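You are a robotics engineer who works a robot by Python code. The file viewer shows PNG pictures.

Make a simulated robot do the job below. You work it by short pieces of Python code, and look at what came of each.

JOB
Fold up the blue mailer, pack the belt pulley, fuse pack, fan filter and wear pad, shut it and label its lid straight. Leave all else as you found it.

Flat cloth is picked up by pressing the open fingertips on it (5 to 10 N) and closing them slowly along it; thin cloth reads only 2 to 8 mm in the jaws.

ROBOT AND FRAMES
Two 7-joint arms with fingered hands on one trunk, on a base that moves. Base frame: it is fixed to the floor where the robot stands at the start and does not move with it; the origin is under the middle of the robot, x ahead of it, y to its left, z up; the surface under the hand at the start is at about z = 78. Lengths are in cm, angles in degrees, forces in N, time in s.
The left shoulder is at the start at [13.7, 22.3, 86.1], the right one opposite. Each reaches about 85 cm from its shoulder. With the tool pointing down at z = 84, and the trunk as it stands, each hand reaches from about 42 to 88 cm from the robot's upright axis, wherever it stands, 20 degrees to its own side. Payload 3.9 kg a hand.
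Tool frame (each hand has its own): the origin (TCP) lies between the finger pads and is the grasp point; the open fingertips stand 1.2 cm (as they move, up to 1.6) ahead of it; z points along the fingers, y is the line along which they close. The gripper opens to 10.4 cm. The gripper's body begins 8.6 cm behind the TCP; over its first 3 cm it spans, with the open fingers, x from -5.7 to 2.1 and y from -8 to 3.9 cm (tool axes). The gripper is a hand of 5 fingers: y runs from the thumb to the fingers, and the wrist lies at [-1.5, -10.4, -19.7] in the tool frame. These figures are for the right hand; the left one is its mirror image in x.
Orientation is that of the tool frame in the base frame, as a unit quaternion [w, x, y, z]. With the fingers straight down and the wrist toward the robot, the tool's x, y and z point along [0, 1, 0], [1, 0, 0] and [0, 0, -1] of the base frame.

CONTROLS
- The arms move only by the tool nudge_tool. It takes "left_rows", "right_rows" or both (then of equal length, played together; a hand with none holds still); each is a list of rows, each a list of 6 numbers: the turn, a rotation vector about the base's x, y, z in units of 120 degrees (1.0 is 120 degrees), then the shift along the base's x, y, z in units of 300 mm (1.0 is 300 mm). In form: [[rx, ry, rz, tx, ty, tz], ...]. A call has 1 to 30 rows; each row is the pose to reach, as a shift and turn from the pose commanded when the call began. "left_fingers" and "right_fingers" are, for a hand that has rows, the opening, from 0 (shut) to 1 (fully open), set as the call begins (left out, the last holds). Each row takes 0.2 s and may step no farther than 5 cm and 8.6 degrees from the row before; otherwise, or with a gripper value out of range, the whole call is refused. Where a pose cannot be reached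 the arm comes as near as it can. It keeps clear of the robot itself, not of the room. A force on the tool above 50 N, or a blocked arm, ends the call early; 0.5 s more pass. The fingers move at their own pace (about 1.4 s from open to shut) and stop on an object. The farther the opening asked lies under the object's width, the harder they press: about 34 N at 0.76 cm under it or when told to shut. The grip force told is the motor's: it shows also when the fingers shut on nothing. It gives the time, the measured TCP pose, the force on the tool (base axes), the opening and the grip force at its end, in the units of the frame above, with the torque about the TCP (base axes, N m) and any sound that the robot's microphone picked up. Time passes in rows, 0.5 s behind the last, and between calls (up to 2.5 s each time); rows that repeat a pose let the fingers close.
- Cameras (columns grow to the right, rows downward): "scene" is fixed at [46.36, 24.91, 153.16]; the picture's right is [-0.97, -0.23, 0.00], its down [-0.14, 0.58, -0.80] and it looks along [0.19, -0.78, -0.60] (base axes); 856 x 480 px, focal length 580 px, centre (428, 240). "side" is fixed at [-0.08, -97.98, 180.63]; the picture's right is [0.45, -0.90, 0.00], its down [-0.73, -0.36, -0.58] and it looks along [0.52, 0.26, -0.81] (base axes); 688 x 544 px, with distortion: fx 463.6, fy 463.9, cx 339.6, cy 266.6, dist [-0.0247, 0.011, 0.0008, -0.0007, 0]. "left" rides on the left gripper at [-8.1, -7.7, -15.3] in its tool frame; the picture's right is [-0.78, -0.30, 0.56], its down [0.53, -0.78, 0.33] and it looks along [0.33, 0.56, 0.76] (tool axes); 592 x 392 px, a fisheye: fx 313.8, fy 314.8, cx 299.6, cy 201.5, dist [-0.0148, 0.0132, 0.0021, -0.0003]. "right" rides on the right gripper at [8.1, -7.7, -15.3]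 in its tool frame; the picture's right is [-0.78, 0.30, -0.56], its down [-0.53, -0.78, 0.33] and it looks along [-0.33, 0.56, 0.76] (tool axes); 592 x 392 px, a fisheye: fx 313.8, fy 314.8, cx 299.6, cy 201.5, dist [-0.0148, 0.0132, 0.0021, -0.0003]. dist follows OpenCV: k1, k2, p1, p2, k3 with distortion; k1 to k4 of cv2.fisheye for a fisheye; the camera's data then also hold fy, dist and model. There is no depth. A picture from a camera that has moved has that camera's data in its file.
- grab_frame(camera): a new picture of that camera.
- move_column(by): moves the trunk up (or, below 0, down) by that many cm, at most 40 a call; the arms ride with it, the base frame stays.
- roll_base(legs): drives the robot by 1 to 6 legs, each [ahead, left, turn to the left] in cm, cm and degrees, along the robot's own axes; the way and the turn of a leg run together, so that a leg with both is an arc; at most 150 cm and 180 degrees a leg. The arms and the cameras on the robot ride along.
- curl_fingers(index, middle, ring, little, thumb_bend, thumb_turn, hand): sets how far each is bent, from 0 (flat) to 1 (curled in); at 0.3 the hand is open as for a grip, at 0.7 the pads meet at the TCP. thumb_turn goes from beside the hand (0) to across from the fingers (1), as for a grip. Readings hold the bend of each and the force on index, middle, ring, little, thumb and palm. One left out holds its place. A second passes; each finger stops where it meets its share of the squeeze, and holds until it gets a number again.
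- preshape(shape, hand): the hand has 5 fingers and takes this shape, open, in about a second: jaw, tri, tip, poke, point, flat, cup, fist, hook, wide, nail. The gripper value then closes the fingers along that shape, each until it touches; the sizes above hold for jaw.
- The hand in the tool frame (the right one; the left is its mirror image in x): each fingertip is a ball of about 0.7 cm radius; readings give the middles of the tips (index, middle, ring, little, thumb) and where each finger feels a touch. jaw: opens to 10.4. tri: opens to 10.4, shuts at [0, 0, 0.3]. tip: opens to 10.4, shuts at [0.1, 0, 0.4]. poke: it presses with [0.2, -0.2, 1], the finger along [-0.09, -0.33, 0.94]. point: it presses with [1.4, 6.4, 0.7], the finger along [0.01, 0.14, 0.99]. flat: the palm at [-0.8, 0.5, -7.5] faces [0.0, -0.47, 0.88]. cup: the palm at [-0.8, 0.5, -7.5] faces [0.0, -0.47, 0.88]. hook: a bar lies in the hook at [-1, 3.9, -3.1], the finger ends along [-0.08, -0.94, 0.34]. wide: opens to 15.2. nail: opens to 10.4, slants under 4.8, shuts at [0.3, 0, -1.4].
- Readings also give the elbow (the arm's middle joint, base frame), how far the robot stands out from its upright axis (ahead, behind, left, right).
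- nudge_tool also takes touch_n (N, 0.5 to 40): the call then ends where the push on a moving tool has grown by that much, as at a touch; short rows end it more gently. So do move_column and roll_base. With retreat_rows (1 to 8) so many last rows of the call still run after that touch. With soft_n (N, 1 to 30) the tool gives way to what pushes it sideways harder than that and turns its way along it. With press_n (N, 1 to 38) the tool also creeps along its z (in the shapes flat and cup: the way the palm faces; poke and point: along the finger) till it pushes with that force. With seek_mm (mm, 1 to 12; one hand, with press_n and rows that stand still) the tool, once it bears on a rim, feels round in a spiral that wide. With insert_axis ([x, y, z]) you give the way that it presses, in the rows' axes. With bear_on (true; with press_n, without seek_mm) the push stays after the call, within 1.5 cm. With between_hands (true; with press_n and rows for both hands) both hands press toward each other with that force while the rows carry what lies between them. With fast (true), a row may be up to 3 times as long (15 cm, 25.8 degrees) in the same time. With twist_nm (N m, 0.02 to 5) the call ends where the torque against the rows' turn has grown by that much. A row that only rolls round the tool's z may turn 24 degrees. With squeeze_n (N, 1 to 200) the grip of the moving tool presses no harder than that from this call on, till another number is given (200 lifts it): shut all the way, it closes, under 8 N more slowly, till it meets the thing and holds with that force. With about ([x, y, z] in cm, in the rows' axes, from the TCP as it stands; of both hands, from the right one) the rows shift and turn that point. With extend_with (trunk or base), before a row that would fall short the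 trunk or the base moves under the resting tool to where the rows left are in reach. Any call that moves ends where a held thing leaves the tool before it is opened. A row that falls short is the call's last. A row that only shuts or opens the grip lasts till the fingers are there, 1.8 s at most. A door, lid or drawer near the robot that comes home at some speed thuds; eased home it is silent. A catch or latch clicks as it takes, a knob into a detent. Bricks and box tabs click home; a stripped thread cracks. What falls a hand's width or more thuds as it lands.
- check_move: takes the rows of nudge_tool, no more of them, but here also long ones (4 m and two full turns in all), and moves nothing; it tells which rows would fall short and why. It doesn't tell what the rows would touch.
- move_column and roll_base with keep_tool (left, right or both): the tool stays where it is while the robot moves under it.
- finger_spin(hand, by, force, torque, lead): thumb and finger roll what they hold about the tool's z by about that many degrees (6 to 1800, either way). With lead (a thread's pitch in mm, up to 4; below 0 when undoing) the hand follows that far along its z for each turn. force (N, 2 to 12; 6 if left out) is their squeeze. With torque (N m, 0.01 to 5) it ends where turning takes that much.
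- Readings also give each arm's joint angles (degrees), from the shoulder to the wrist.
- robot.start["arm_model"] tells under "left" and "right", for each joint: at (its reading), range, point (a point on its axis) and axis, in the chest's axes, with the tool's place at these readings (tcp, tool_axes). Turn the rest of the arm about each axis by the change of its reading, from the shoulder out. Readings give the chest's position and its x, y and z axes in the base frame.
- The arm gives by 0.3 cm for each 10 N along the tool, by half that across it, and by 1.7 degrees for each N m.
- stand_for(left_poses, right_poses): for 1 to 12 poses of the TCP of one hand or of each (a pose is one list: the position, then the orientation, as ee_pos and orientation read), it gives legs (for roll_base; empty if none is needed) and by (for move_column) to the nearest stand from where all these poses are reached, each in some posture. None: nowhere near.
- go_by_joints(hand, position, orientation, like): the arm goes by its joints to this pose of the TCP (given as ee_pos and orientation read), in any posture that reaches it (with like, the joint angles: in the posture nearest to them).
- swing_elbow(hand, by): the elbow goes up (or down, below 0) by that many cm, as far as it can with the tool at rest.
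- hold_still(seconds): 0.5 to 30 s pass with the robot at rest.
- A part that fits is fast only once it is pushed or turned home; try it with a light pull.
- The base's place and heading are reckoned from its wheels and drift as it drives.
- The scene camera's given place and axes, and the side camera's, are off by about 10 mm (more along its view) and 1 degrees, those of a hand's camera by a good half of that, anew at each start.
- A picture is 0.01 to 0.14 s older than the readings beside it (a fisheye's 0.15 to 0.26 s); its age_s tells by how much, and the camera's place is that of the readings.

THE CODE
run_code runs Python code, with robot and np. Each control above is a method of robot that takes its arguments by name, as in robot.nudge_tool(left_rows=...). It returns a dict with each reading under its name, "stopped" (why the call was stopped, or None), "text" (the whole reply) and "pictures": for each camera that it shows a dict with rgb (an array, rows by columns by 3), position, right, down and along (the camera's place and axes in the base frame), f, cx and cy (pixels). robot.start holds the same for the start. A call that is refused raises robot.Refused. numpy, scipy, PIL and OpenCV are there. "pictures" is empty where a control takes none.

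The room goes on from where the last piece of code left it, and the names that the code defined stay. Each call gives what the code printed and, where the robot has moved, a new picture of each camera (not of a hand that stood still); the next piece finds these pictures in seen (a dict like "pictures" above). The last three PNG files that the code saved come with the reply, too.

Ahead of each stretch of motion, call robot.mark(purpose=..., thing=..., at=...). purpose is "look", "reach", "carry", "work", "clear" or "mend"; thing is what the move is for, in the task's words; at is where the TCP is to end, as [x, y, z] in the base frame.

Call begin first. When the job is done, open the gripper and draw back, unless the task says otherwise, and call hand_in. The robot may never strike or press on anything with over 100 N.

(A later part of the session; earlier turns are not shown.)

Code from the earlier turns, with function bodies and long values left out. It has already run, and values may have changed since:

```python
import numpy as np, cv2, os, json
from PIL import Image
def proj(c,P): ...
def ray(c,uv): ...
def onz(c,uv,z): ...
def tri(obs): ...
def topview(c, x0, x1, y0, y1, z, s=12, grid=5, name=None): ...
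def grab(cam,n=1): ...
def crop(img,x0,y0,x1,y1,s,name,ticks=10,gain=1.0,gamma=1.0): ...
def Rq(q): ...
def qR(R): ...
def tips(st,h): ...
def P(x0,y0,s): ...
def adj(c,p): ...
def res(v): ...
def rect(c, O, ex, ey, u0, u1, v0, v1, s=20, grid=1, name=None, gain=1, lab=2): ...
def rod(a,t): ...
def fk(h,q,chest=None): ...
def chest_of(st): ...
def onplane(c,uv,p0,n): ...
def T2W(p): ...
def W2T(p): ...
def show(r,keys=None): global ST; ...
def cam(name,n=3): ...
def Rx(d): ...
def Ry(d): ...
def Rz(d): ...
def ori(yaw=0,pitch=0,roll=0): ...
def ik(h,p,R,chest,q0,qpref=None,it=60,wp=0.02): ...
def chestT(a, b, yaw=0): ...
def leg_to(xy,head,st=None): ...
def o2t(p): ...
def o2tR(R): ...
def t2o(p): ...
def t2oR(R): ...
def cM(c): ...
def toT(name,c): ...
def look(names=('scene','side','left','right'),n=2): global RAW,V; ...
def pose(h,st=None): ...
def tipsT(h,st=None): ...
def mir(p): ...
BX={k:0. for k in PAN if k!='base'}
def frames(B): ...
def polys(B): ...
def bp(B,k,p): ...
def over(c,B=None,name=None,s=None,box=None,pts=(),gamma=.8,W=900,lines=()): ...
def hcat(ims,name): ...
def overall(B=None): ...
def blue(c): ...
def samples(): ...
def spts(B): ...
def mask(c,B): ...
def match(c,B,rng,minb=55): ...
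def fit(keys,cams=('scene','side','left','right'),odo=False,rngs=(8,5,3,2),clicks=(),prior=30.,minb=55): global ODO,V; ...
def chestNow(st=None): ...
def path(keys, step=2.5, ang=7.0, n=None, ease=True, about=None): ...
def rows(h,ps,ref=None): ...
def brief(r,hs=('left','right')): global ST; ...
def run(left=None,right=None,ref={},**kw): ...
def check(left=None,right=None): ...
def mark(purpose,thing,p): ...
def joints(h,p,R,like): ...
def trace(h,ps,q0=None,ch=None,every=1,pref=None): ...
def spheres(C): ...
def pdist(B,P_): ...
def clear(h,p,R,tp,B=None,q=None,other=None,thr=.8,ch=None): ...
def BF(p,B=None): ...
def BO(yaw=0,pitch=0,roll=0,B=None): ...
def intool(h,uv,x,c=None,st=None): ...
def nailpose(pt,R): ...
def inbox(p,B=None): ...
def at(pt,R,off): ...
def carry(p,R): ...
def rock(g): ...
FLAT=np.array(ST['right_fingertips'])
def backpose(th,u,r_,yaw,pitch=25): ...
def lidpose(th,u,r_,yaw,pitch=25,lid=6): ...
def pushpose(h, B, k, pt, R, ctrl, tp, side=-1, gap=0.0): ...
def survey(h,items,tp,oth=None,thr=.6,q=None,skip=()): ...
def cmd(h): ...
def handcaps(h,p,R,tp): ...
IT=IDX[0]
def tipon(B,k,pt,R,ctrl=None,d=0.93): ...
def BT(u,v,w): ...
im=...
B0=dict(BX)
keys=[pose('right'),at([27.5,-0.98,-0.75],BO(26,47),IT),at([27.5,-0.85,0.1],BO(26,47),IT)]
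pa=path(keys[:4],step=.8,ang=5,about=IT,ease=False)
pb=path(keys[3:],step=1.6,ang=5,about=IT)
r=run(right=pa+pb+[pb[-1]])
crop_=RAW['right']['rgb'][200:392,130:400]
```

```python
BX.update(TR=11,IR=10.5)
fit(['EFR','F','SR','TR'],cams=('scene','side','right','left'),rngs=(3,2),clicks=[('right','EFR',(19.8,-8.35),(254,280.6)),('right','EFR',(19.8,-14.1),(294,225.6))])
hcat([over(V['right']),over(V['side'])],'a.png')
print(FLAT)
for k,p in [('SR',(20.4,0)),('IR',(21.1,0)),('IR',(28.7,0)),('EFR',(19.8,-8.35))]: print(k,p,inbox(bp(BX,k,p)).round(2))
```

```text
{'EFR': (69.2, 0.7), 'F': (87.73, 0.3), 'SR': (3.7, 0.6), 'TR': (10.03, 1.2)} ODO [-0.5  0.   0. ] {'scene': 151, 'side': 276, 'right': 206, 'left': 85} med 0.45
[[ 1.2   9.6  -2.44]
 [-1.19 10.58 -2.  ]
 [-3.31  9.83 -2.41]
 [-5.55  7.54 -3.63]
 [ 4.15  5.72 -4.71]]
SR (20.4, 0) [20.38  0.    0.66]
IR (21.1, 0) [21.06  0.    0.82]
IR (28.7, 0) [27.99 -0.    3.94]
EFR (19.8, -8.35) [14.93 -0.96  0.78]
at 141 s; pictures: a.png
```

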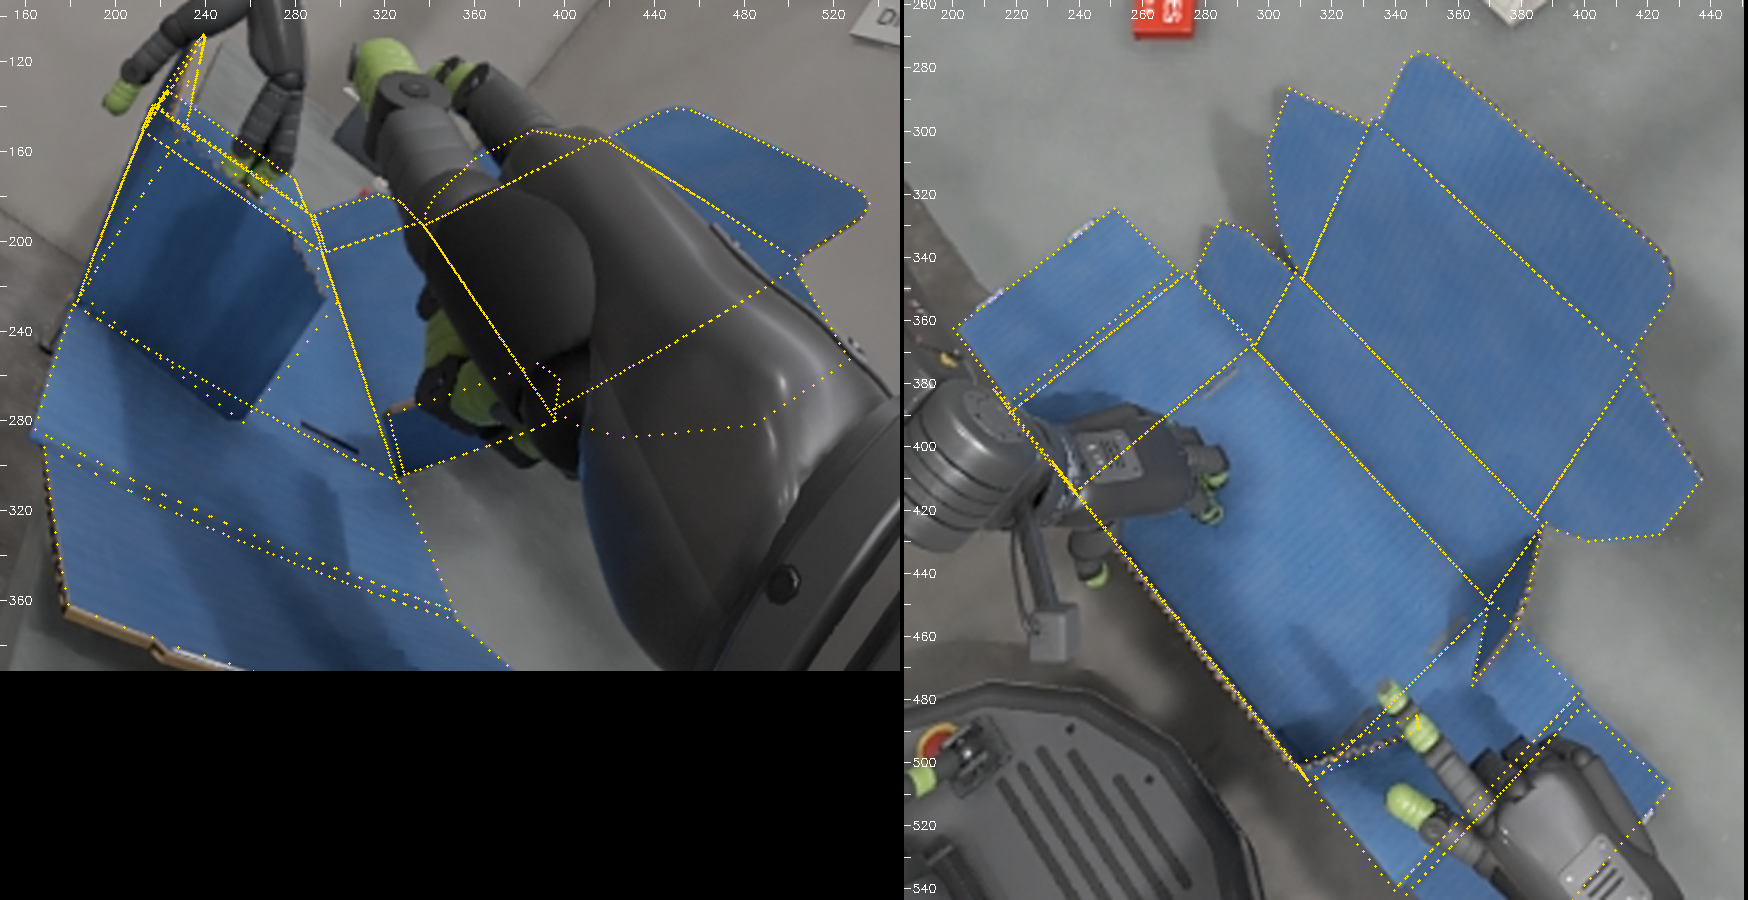

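```python
MT=np.array(FLAT[1]);B0=dict(BX,F=68,EFR=66)
items=[('s1',at(BT(23.5,-0.5,12.8),BO(82,33),MT),B0),('s2',at(BT(30.5,-1,6),BO(74,24),MT),B0),('s3',at(BT(30.3,-1,1.5),BO(72,22),MT),B0),('s4',at(BT(27,-1,0.95),BO(72,22),MT),B0),('s5',at(BT(23.4,-1,0.95),BO(73,22),MT),B0)]
for th,k,u,yw,pt in [(14,'IR',22.3,75,22),(27,'TR',20.8,78,22),(45,'SR',19.8,82,22),(65,'SR',19.7,86,23),(88,'SR',19.7,88,25)]:
    B_=dict(B0,SR=th,EBR=max(62,th),EFR=max(66,th));items.append((th,tipon(B_,k,(u,-1),BO(yw,pt),MT),B_))
oth=handcaps('left',*pose('left'),np.array(ST['left_fingertips']))
survey('right',items,FLAT,oth,thr=.8)
for lab,(p,R),B_ in items: print(lab,inbox(p+R@MT).round(1))
keys=[pose('right')]+[i[1] for i in items]
print(robot.check_move(right_rows=rows('right',path(keys,step=3,about=MT)))['text'][:200])
```

```text
s1 [ 12.  53.  -5.  83. 123. -88. -89.] 0.0 elb [ 48. -26.  17.] wr [51.  4. 16.] {}
s2 [  5.  56.  -1.  76. 118. -85. -95.] 0.0 elb [ 49. -29.  18.] wr [57.  0. 14.] {}
s3 [  4.  53.  -2.  73. 114. -83. -98.] 0.0 elb [ 48. -29.  17.] wr [56. -1. 10.] {'f0/table': 0.8, 'f1/table': 0.8}
s4 [  2.  51.  -2.  79. 112. -79. -95.] 0.0 elb [ 47. -30.  16.] wr [53. -1. 10.] {'f3/table': 0.6, 'th/table': 0.7, 'f0/table': 0.2, 'f2/table': 0.3, 'f1/table': 0.2}
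s5 [  1.  49.  -3.  85. 109. -76. -91.] 0.0 elb [ 47. -30.  15.] wr [50. -1. 10.] {'f0/IR': -0.3, 'f2/IR': 0.6, 'f1/IR': 0.1, 'f3/table': 0.6, 'th/table': 0.7, 'f0/table': 0.2, 'f2/table': 0.3, 'f1/table': 0.2}
14 [  2.  49.  -4.  87. 109. -77. -89.] 0.0 elb [ 47. -30.  15.] wr [49.  0. 11.] {'f1/TR': 0.8, 'f0/IR': 0.4, 'f1/IR': 0.2}
27 [  5.  49.  -6.  88. 108. -78. -87.] 0.0 elb [ 47. -29.  15.] wr [47.  1. 12.] {'f0/SR': 0.8, 'f1/SR': 0.3, 'f0/TR': 0.5, 'f1/TR': 0.2, 'f0/IR': 0.5, 'f1/IR': 0.2}
45 [ 10.  49. -10.  90. 108. -80. -85.] 0.0 elb [ 47. -27.  15.] wr [45.  3. 13.] {'f0/SR': 0.7, 'f1/SR': 0.2, 'f0/TR': 0.7, 'f1/TR': 0.4, 'f1/IR': 0.8}
65 [ 14.  48. -14.  90. 109. -82. -85.] 0.0 elb [ 46. -25.  15.] wr [43.  5. 14.] {'f1/SR': 0.2, 'f1/TR': 0.4}
88 [ 17.  47. -17.  91. 110. -81. -83.] 0.0 elb [ 46. -24.  15.] wr [41.  6. 14.] {'f1/SR': 0.2, 'f1/TR': 0.4}
s1 [23.5 -0.5 12.8]
s2 [30.5 -1.   6. ]
s3 [30.3 -1.   1.5]
s4 [27. -1.  1.]
s5 [23.4 -1.   1. ]
14 [22.3 -1.   2.2]
27 [20.4 -1.   3.2]
45 [18.3 -1.   4.6]
65 [16.4 -1.   6.2]
88 [13.7 -1.   7.3]
every row is in reach
right fingertips at the last pose, as now bent (base frame): [[12.4, -90.9, 85.5], [10.3, -101.6, 84.1], [11.5, -102.6, 84.5], [12.7, -103.3, 84.8], [8.1, -94.0, 85.8]]
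at 141 s; pictures: scene, side
```

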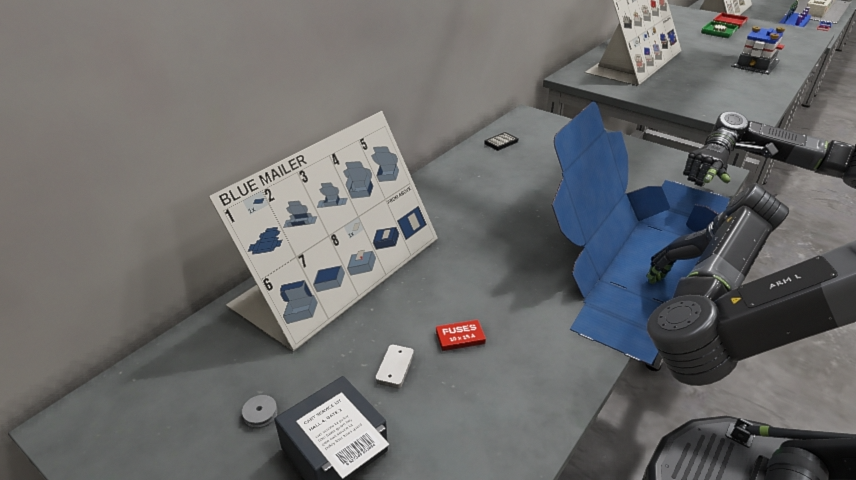

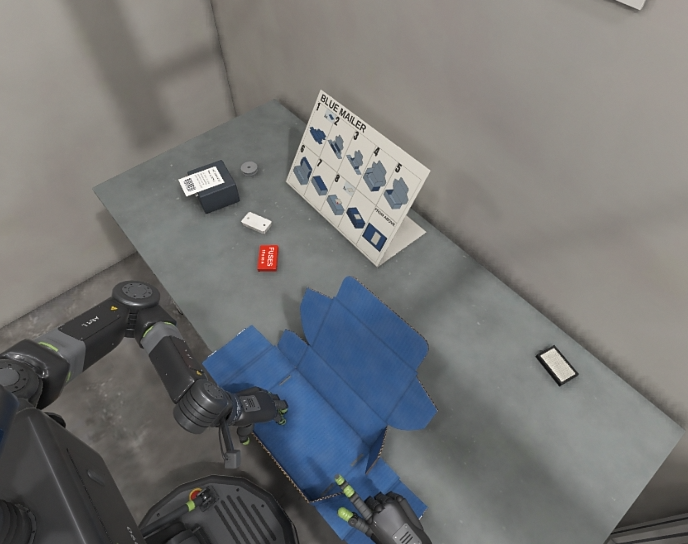

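```python
mark('mend','front wall of the blue mailer (let out so the ear clears)',pose('left')[0])
r=robot.curl_fingers(thumb_bend=0.27,hand='left');brief(r,['left']);print(r['left_bend'])
k1=at(BT(23.5,-0.5,13.2),BO(82,32),MT);k2=at(BT(30,-1,9.5),BO(75,23),MT)
k3=at(BT(30.6,-1,1.9),BO(72,20),MT);k4=at(BT(27.5,-1,0.95),BO(72,20),MT);k5=at(BT(24.6,-1,0.95),BO(73,20),MT)
mark('mend','right side wall of the blue mailer',k5[0])
r=run(right=path([pose('right'),k1,k2],step=2.8,about=MT),right_fingers=1.0)
print(r['right_shape'],r['right_fingertips'])
if np.abs(np.array(r['right_fingertips'])-FLAT).max()<1.0:
    r=run(right=path([k2,k3,k4,k5],step=2.0,about=MT))
    print(inbox(tipsT('right')).round(2))
print(r['left_finger forces'],r['left_bend'])
look();BX.update(F=70,EFR=66);overall()
```

```text
t 142.3 stopped: None | []
left p [-5.42 -2.19  2.2 ] y [ 0.19  0.96 -0.19] z [-0.04 -0.18 -0.98] F [ 0.66 -0.26 16.6 ] open 10.06 ff [0.1, 15.5, 0.0, 0.0, 1.5, 0.0] q [ 52.  32. -79. 132.  30. -98.  77.] elb [-38.  -8.  18.]
[0.33, 0.31, 0.3, 0.3, 0.36, 0.99]
t 143.7 stopped: stopped in row 5 (left hand): the held thing left the tool; the commanded pose is now the measured one | ["right joints allow a turn about the tool's z of: [70.0, -110.0]", 'stopped in row 5 (left hand): the held thing left the tool; the commanded pose is now the measured one']
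right p [27.77  4.33  6.36] y [-0.81  0.05  0.58] z [-0.58  0.03 -0.82] F [ 0.09  0.04 -0.2 ] open 9.6 ff [0.0, 0.0, 0.0, 0.0, 0.1, 0.0] q [ 13.  51.  -8.  88. 123. -85. -86.] elb [ 47. -25.  16.]
flat [[1.23, 9.61, -2.53], [-1.04, 10.57, -1.91], [-3.34, 9.66, -2.34], [-5.5, 7.55, -3.69], [4.05, 5.66, -4.74]]
Traceback (most recent call last):
  File "code71", line 9, in <module>
    r=run(right=path([k2,k3,k4,k5],step=2.0,about=MT))
  File "code16", line 40, in run
    r=robot.nudge_tool(**a,**kw);brief(r,[h for h,x in(('left',left),('right',right)) if x is not None]);return r
Refused: row 1 steps farther than a row can; nothing moved
at 144 s; pictures: scene, right, left, side
```

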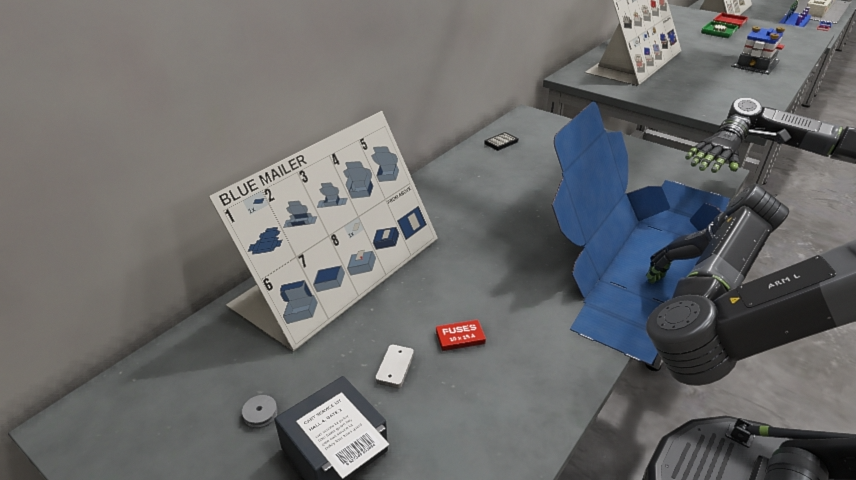

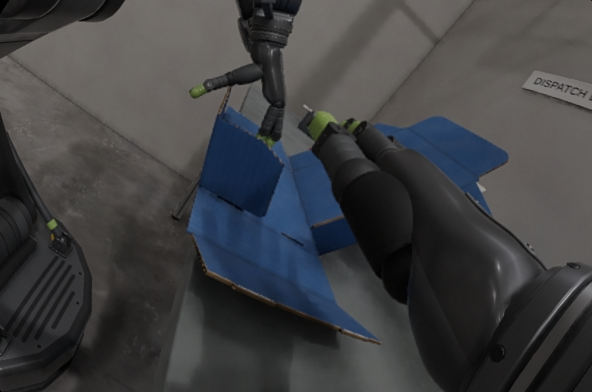

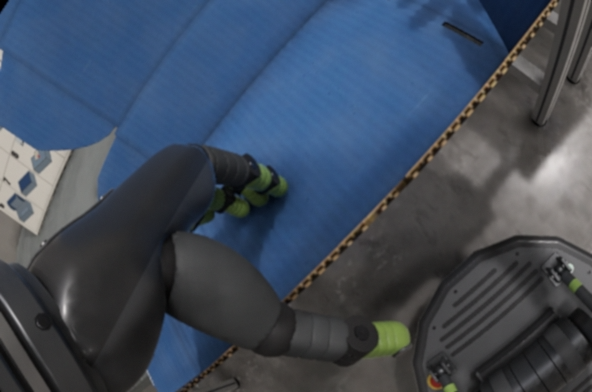

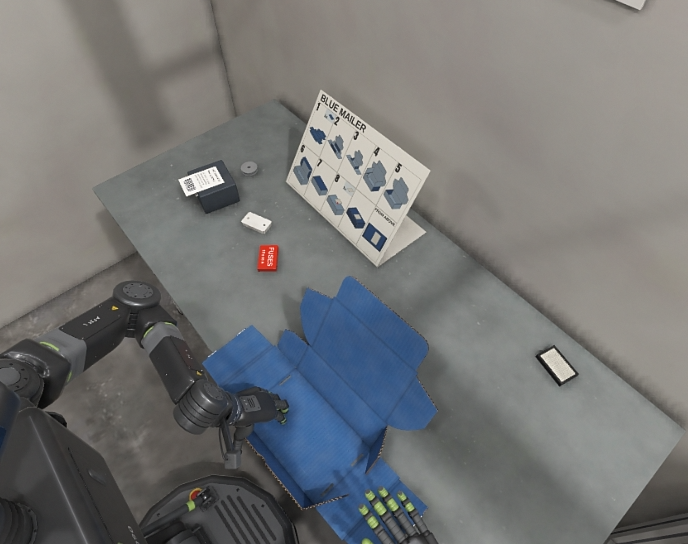

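```python
print(ST['left_finger forces'],ST['left_bend'],ST['left_wrist_force'],pose('left')[0],cmd('left')[0])
look();BX.update(F=70,EFR=66)
fit(['a','b','yaw','F','SR','TR','B','LID'],rngs=(5,3,2));overall()
```

```text
[0.0, 3.5, 0.0, 0.0, 0.7, 0.1] [0.33, 0.3, 0.3, 0.3, 0.37, 0.84] [-1.3, 1.2, 3.1] [-5.48 -2.13  2.27] [-5.58 -2.21  2.09]
{'a': (0.79, 0.0), 'b': (5.56, 0.0), 'yaw': (2.89, 0.1), 'F': (73.5, 0.4), 'SR': (2.94, 0.7), 'TR': (9.81, 1.5), 'B': (55.64, 0.6), 'LID': (7.59, 0.8)} ODO [-0.5  0.   0. ] {'scene': 142, 'side': 220, 'left': 91, 'right': 213} med 0.56
at 144 s; pictures: scene, side, a.png, b.png
```

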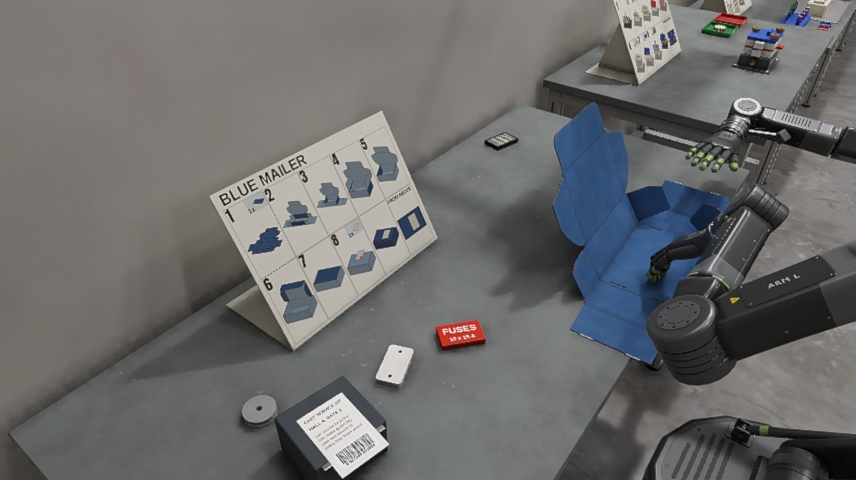

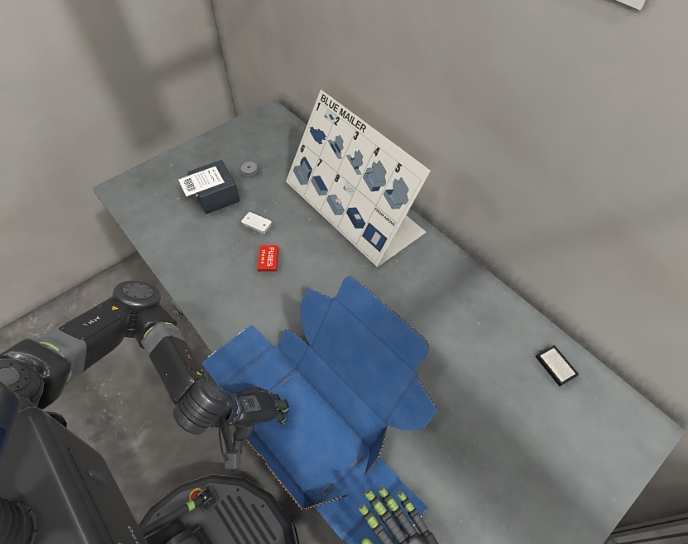

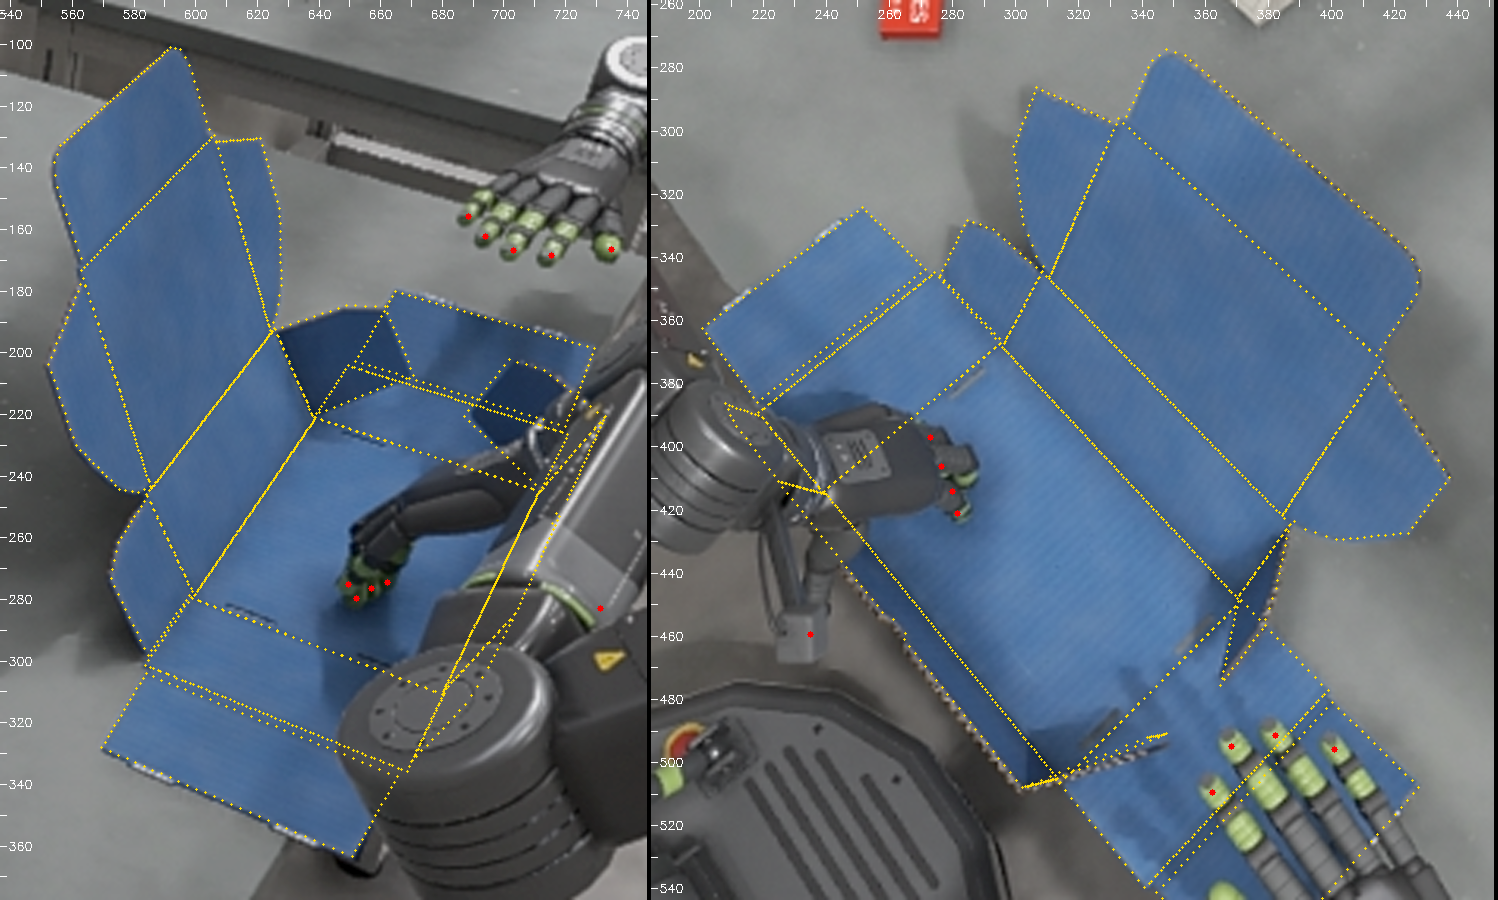

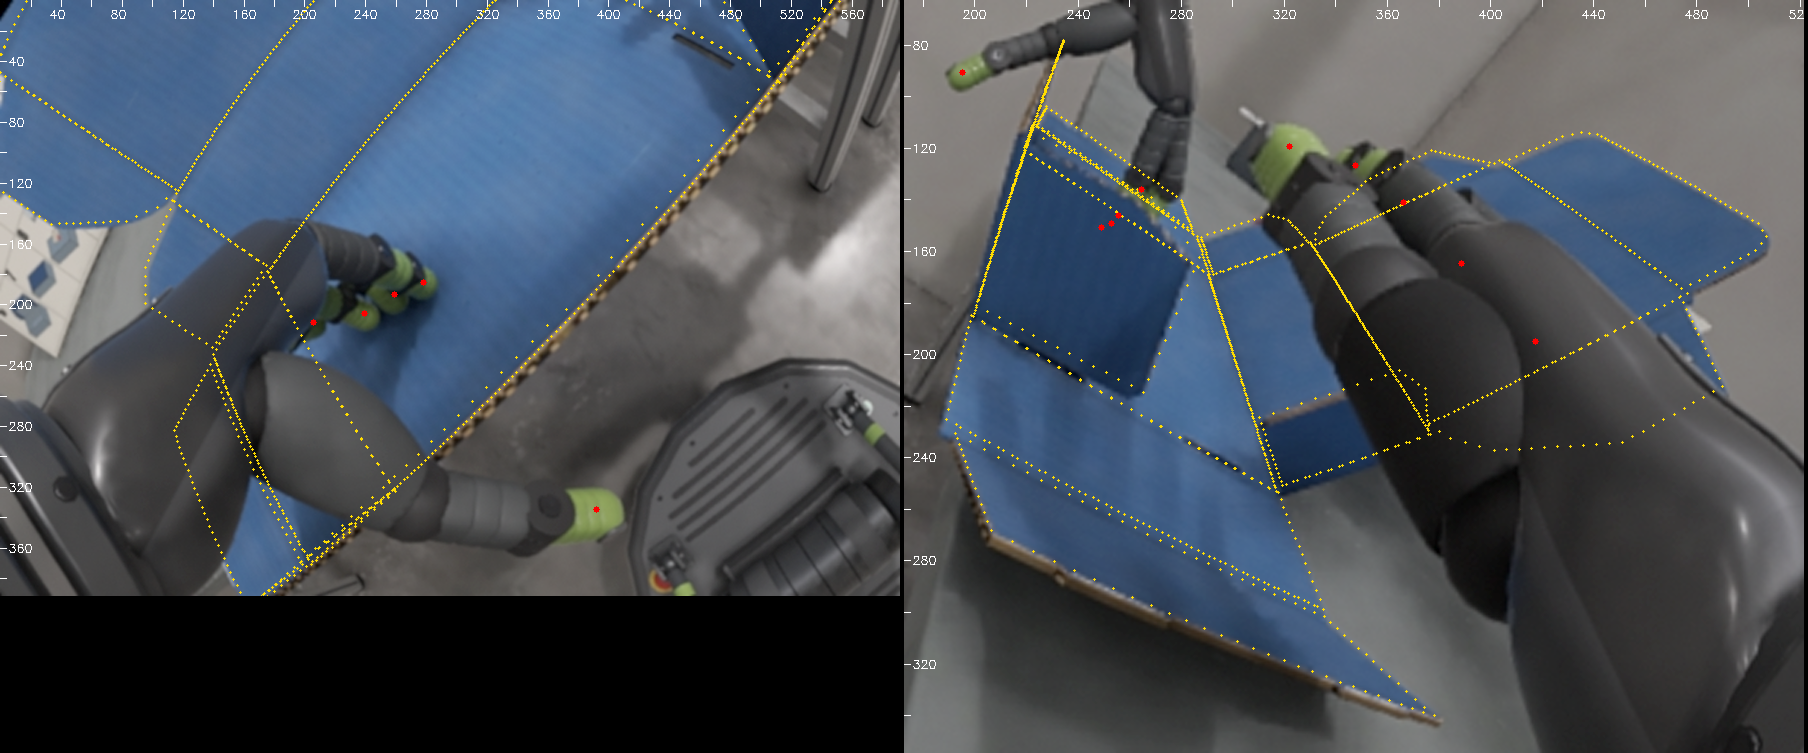

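```python
BX.update(F=71,EFR=64)
cl=cmd('left')
k2=at(BT(29.6,-1,8.5),BO(75,23),MT);k3=at(BT(30.6,-1,1.9),BO(72,20),MT);k4=at(BT(27.5,-1,0.95),BO(72,20),MT);k5=at(BT(24.4,-1,0.95),BO(73,20),MT)
pr=path([pose('right'),k2,k3,k4,k5],step=2.3,about=MT);print(len(pr))
pl=[(cl[0]+np.array([0,0,-1.0])*min(1,(i+1)/4),cl[1]) for i in range(len(pr))]
r=run(left=pl,right=pr,ref={'left':cl})
print(inbox(tipsT('right')).round(2),r['left_finger forces'],r['left_bend'])
look();overall()
```

```text
12
t 146.5 stopped: None | ["left joints allow a turn about the tool's z of: [250.0, -80.0]", "right joints allow a turn about the tool's z of: [50.0, -110.0]"]
left p [-5.49 -1.97  2.07] y [ 0.2   0.97 -0.16] z [-0.03 -0.16 -0.99] F [-2.7  -4.86 22.5 ] open 11.18 ff [0.1, 13.8, 0.1, 0.0, 8.9, 0.0] q [ 52.  33. -80. 132.  27. -97.  77.] elb [-38.  -9.  18.]
right p [33.8   2.26 -4.7 ] y [-0.91  0.23  0.34] z [-0.33  0.08 -0.94] F [ 0.28 -0.64  0.6 ] open 9.6 ff [0.1, 0.0, 0.1, 0.0, 0.1, 0.1] q [  2.  53.  -7.  85. 112. -73. -91.] elb [ 48. -30.  17.]
[[24.62 -3.74  0.94]
 [24.22 -1.25  0.69]
 [25.85  0.66  0.79]
 [28.87  2.04  1.28]
 [28.06 -7.75  1.67]] [0.1, 13.8, 0.1, 0.0, 8.9, 0.0] [0.33, 0.31, 0.3, 0.3, 0.38, 0.8]
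at 147 s; pictures: scene, right, side, a.png, b.png
```

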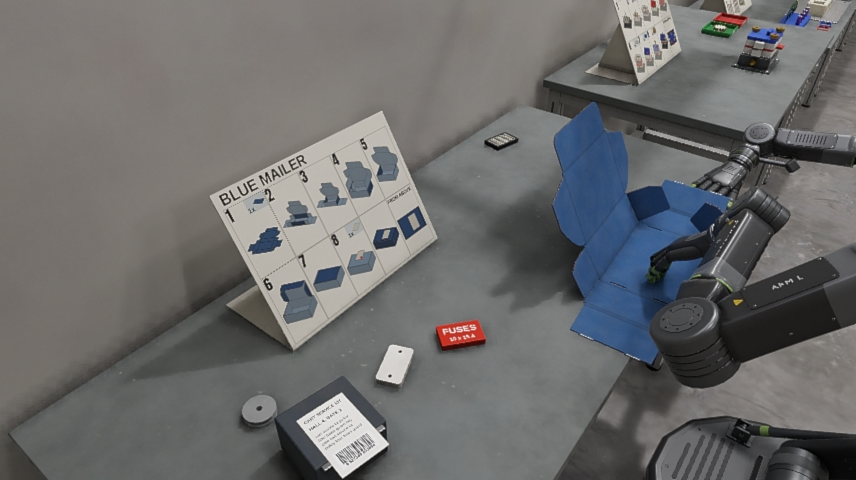

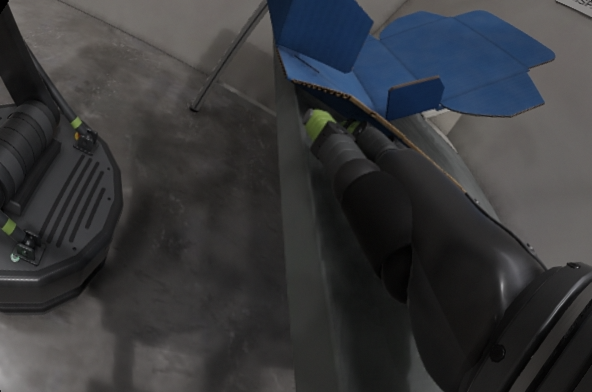

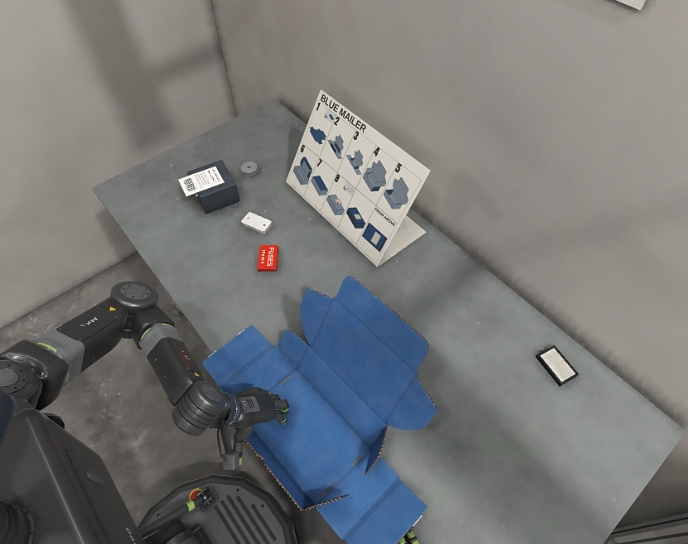

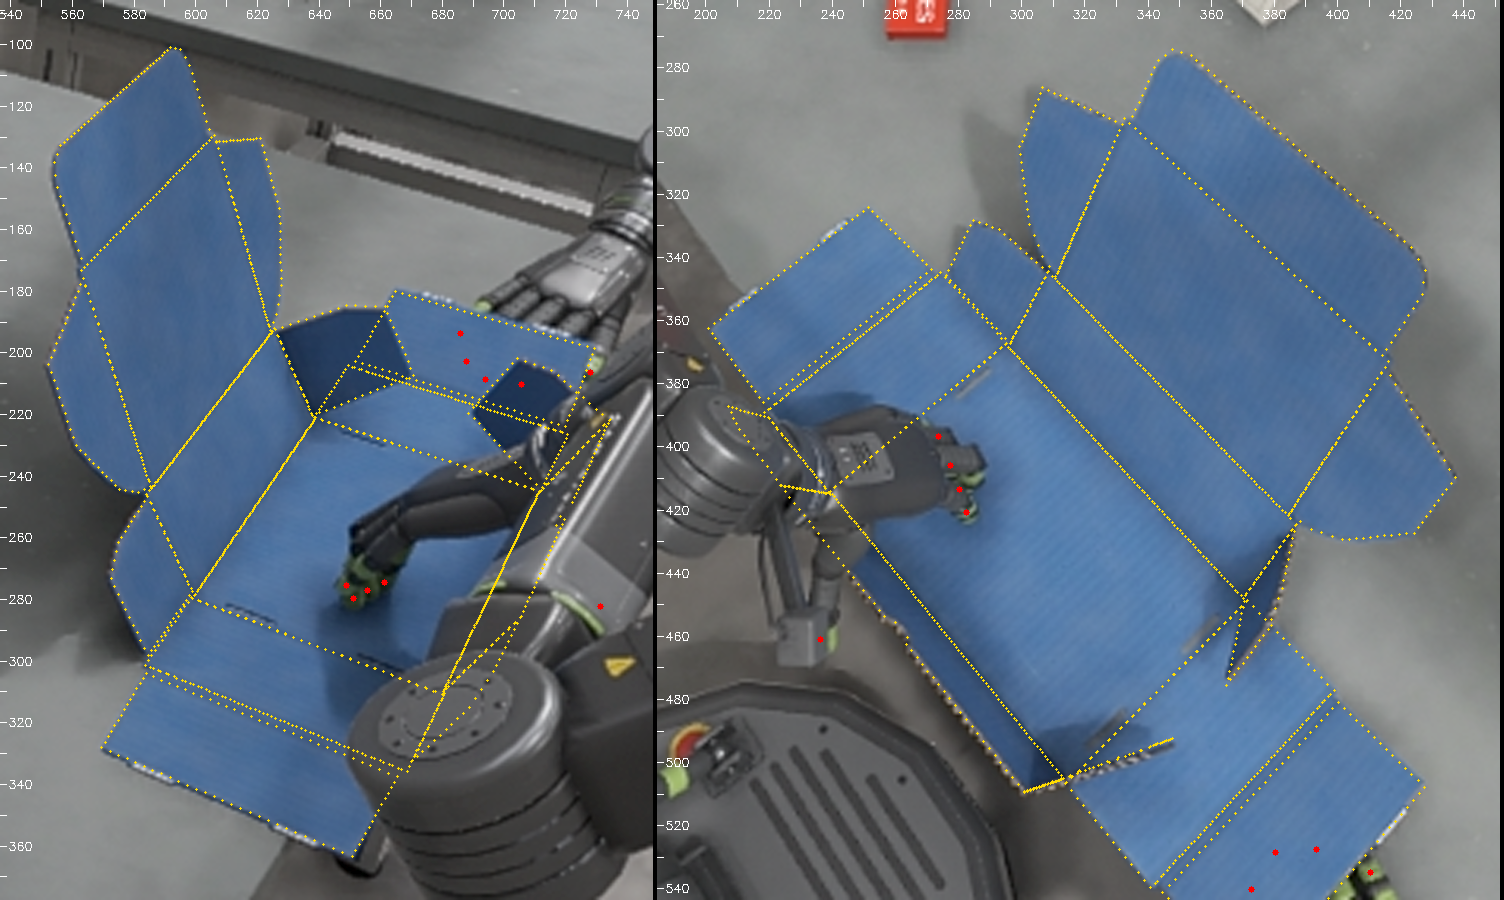

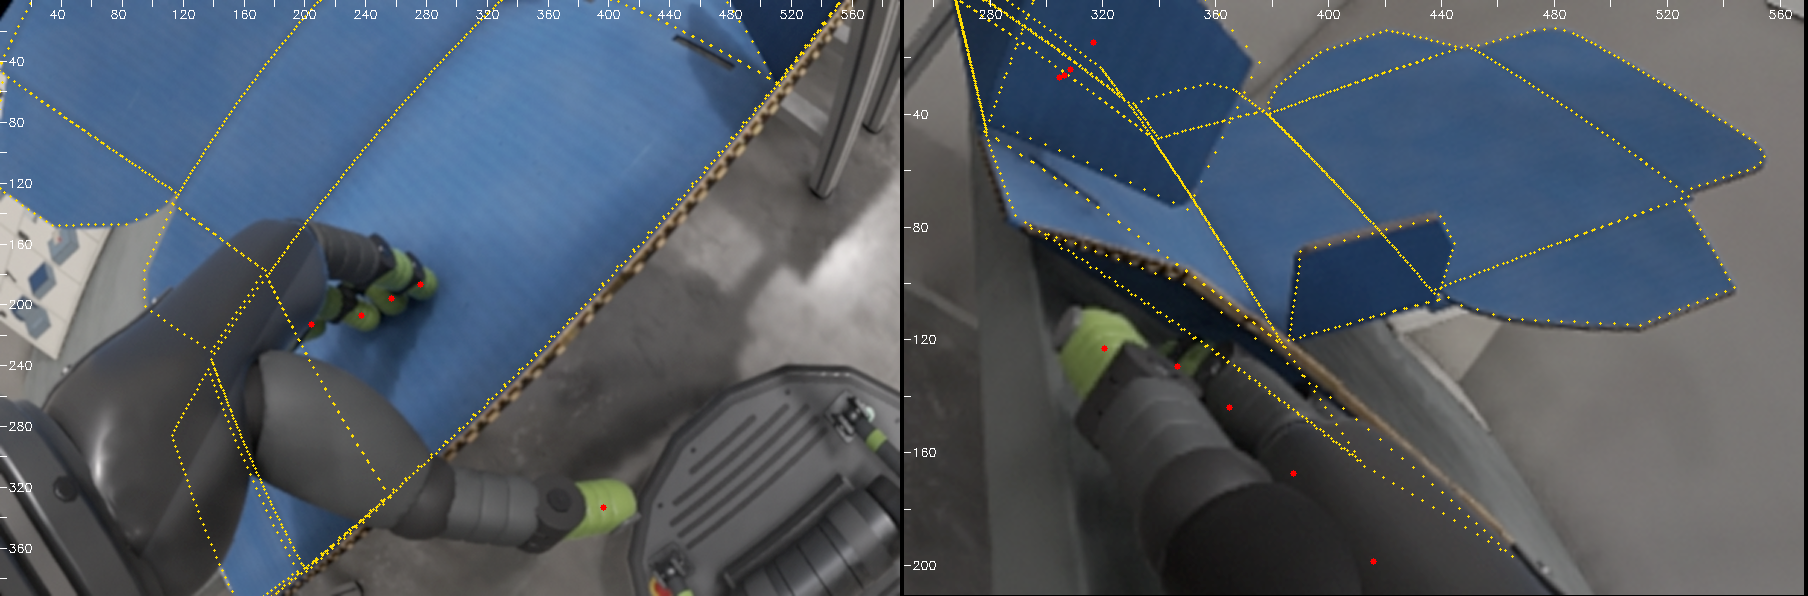

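```python
B0=dict(BX)
def kS(th,k,u,yw,pt,v=-1,**kw): return tipon(dict(B0,SR=th,**kw),k,(u,v),BO(yw,pt),MT)
keys=[pose('right'),at(BT(23.2,-1,1.15),BO(74,20),MT),kS(14,'IR',22.3,75,21),kS(27,'TR',20.8,78,22),kS(45,'SR',19.7,82,22),kS(60,'SR',19.6,85,23)]
ps=path(keys,step=1.1,ang=4,about=MT);print(len(ps))
mark('work','right side wall of the blue mailer',kS(88,'SR',19.6,88,25)[0])
r=run(right=ps+[ps[-1]]*2)
print(inbox(tipsT('right')).round(2),r['left_finger forces'],r['right_mean force'])
look();BX.update(SR=60,EFR=76,EBR=65);overall()
```

```text
10
t 149.4 stopped: None | ["right joints allow a turn about the tool's z of: [220.0, -110.0]"]
right p [26.64  3.92 -0.19] y [-0.92  0.04  0.39] z [-0.39  0.01 -0.92] F [ 2.15  0.06 -2.4 ] open 9.6 ff [0.1, 2.3, 0.1, 0.0, 0.0, 0.1] q [ 14.  49. -15.  89. 110. -81. -85.] elb [ 47. -25.  16.]
[[17.82 -3.46  5.92]
 [17.03 -1.13  5.62]
 [18.1   1.11  5.74]
 [20.79  3.09  6.08]
 [22.05 -6.66  6.41]] [0.0, 13.7, 0.0, 0.0, 8.8, 0.0] [-0.68, -1.22, -0.77]
at 150 s; pictures: scene, right, side, a.png, b.png
```

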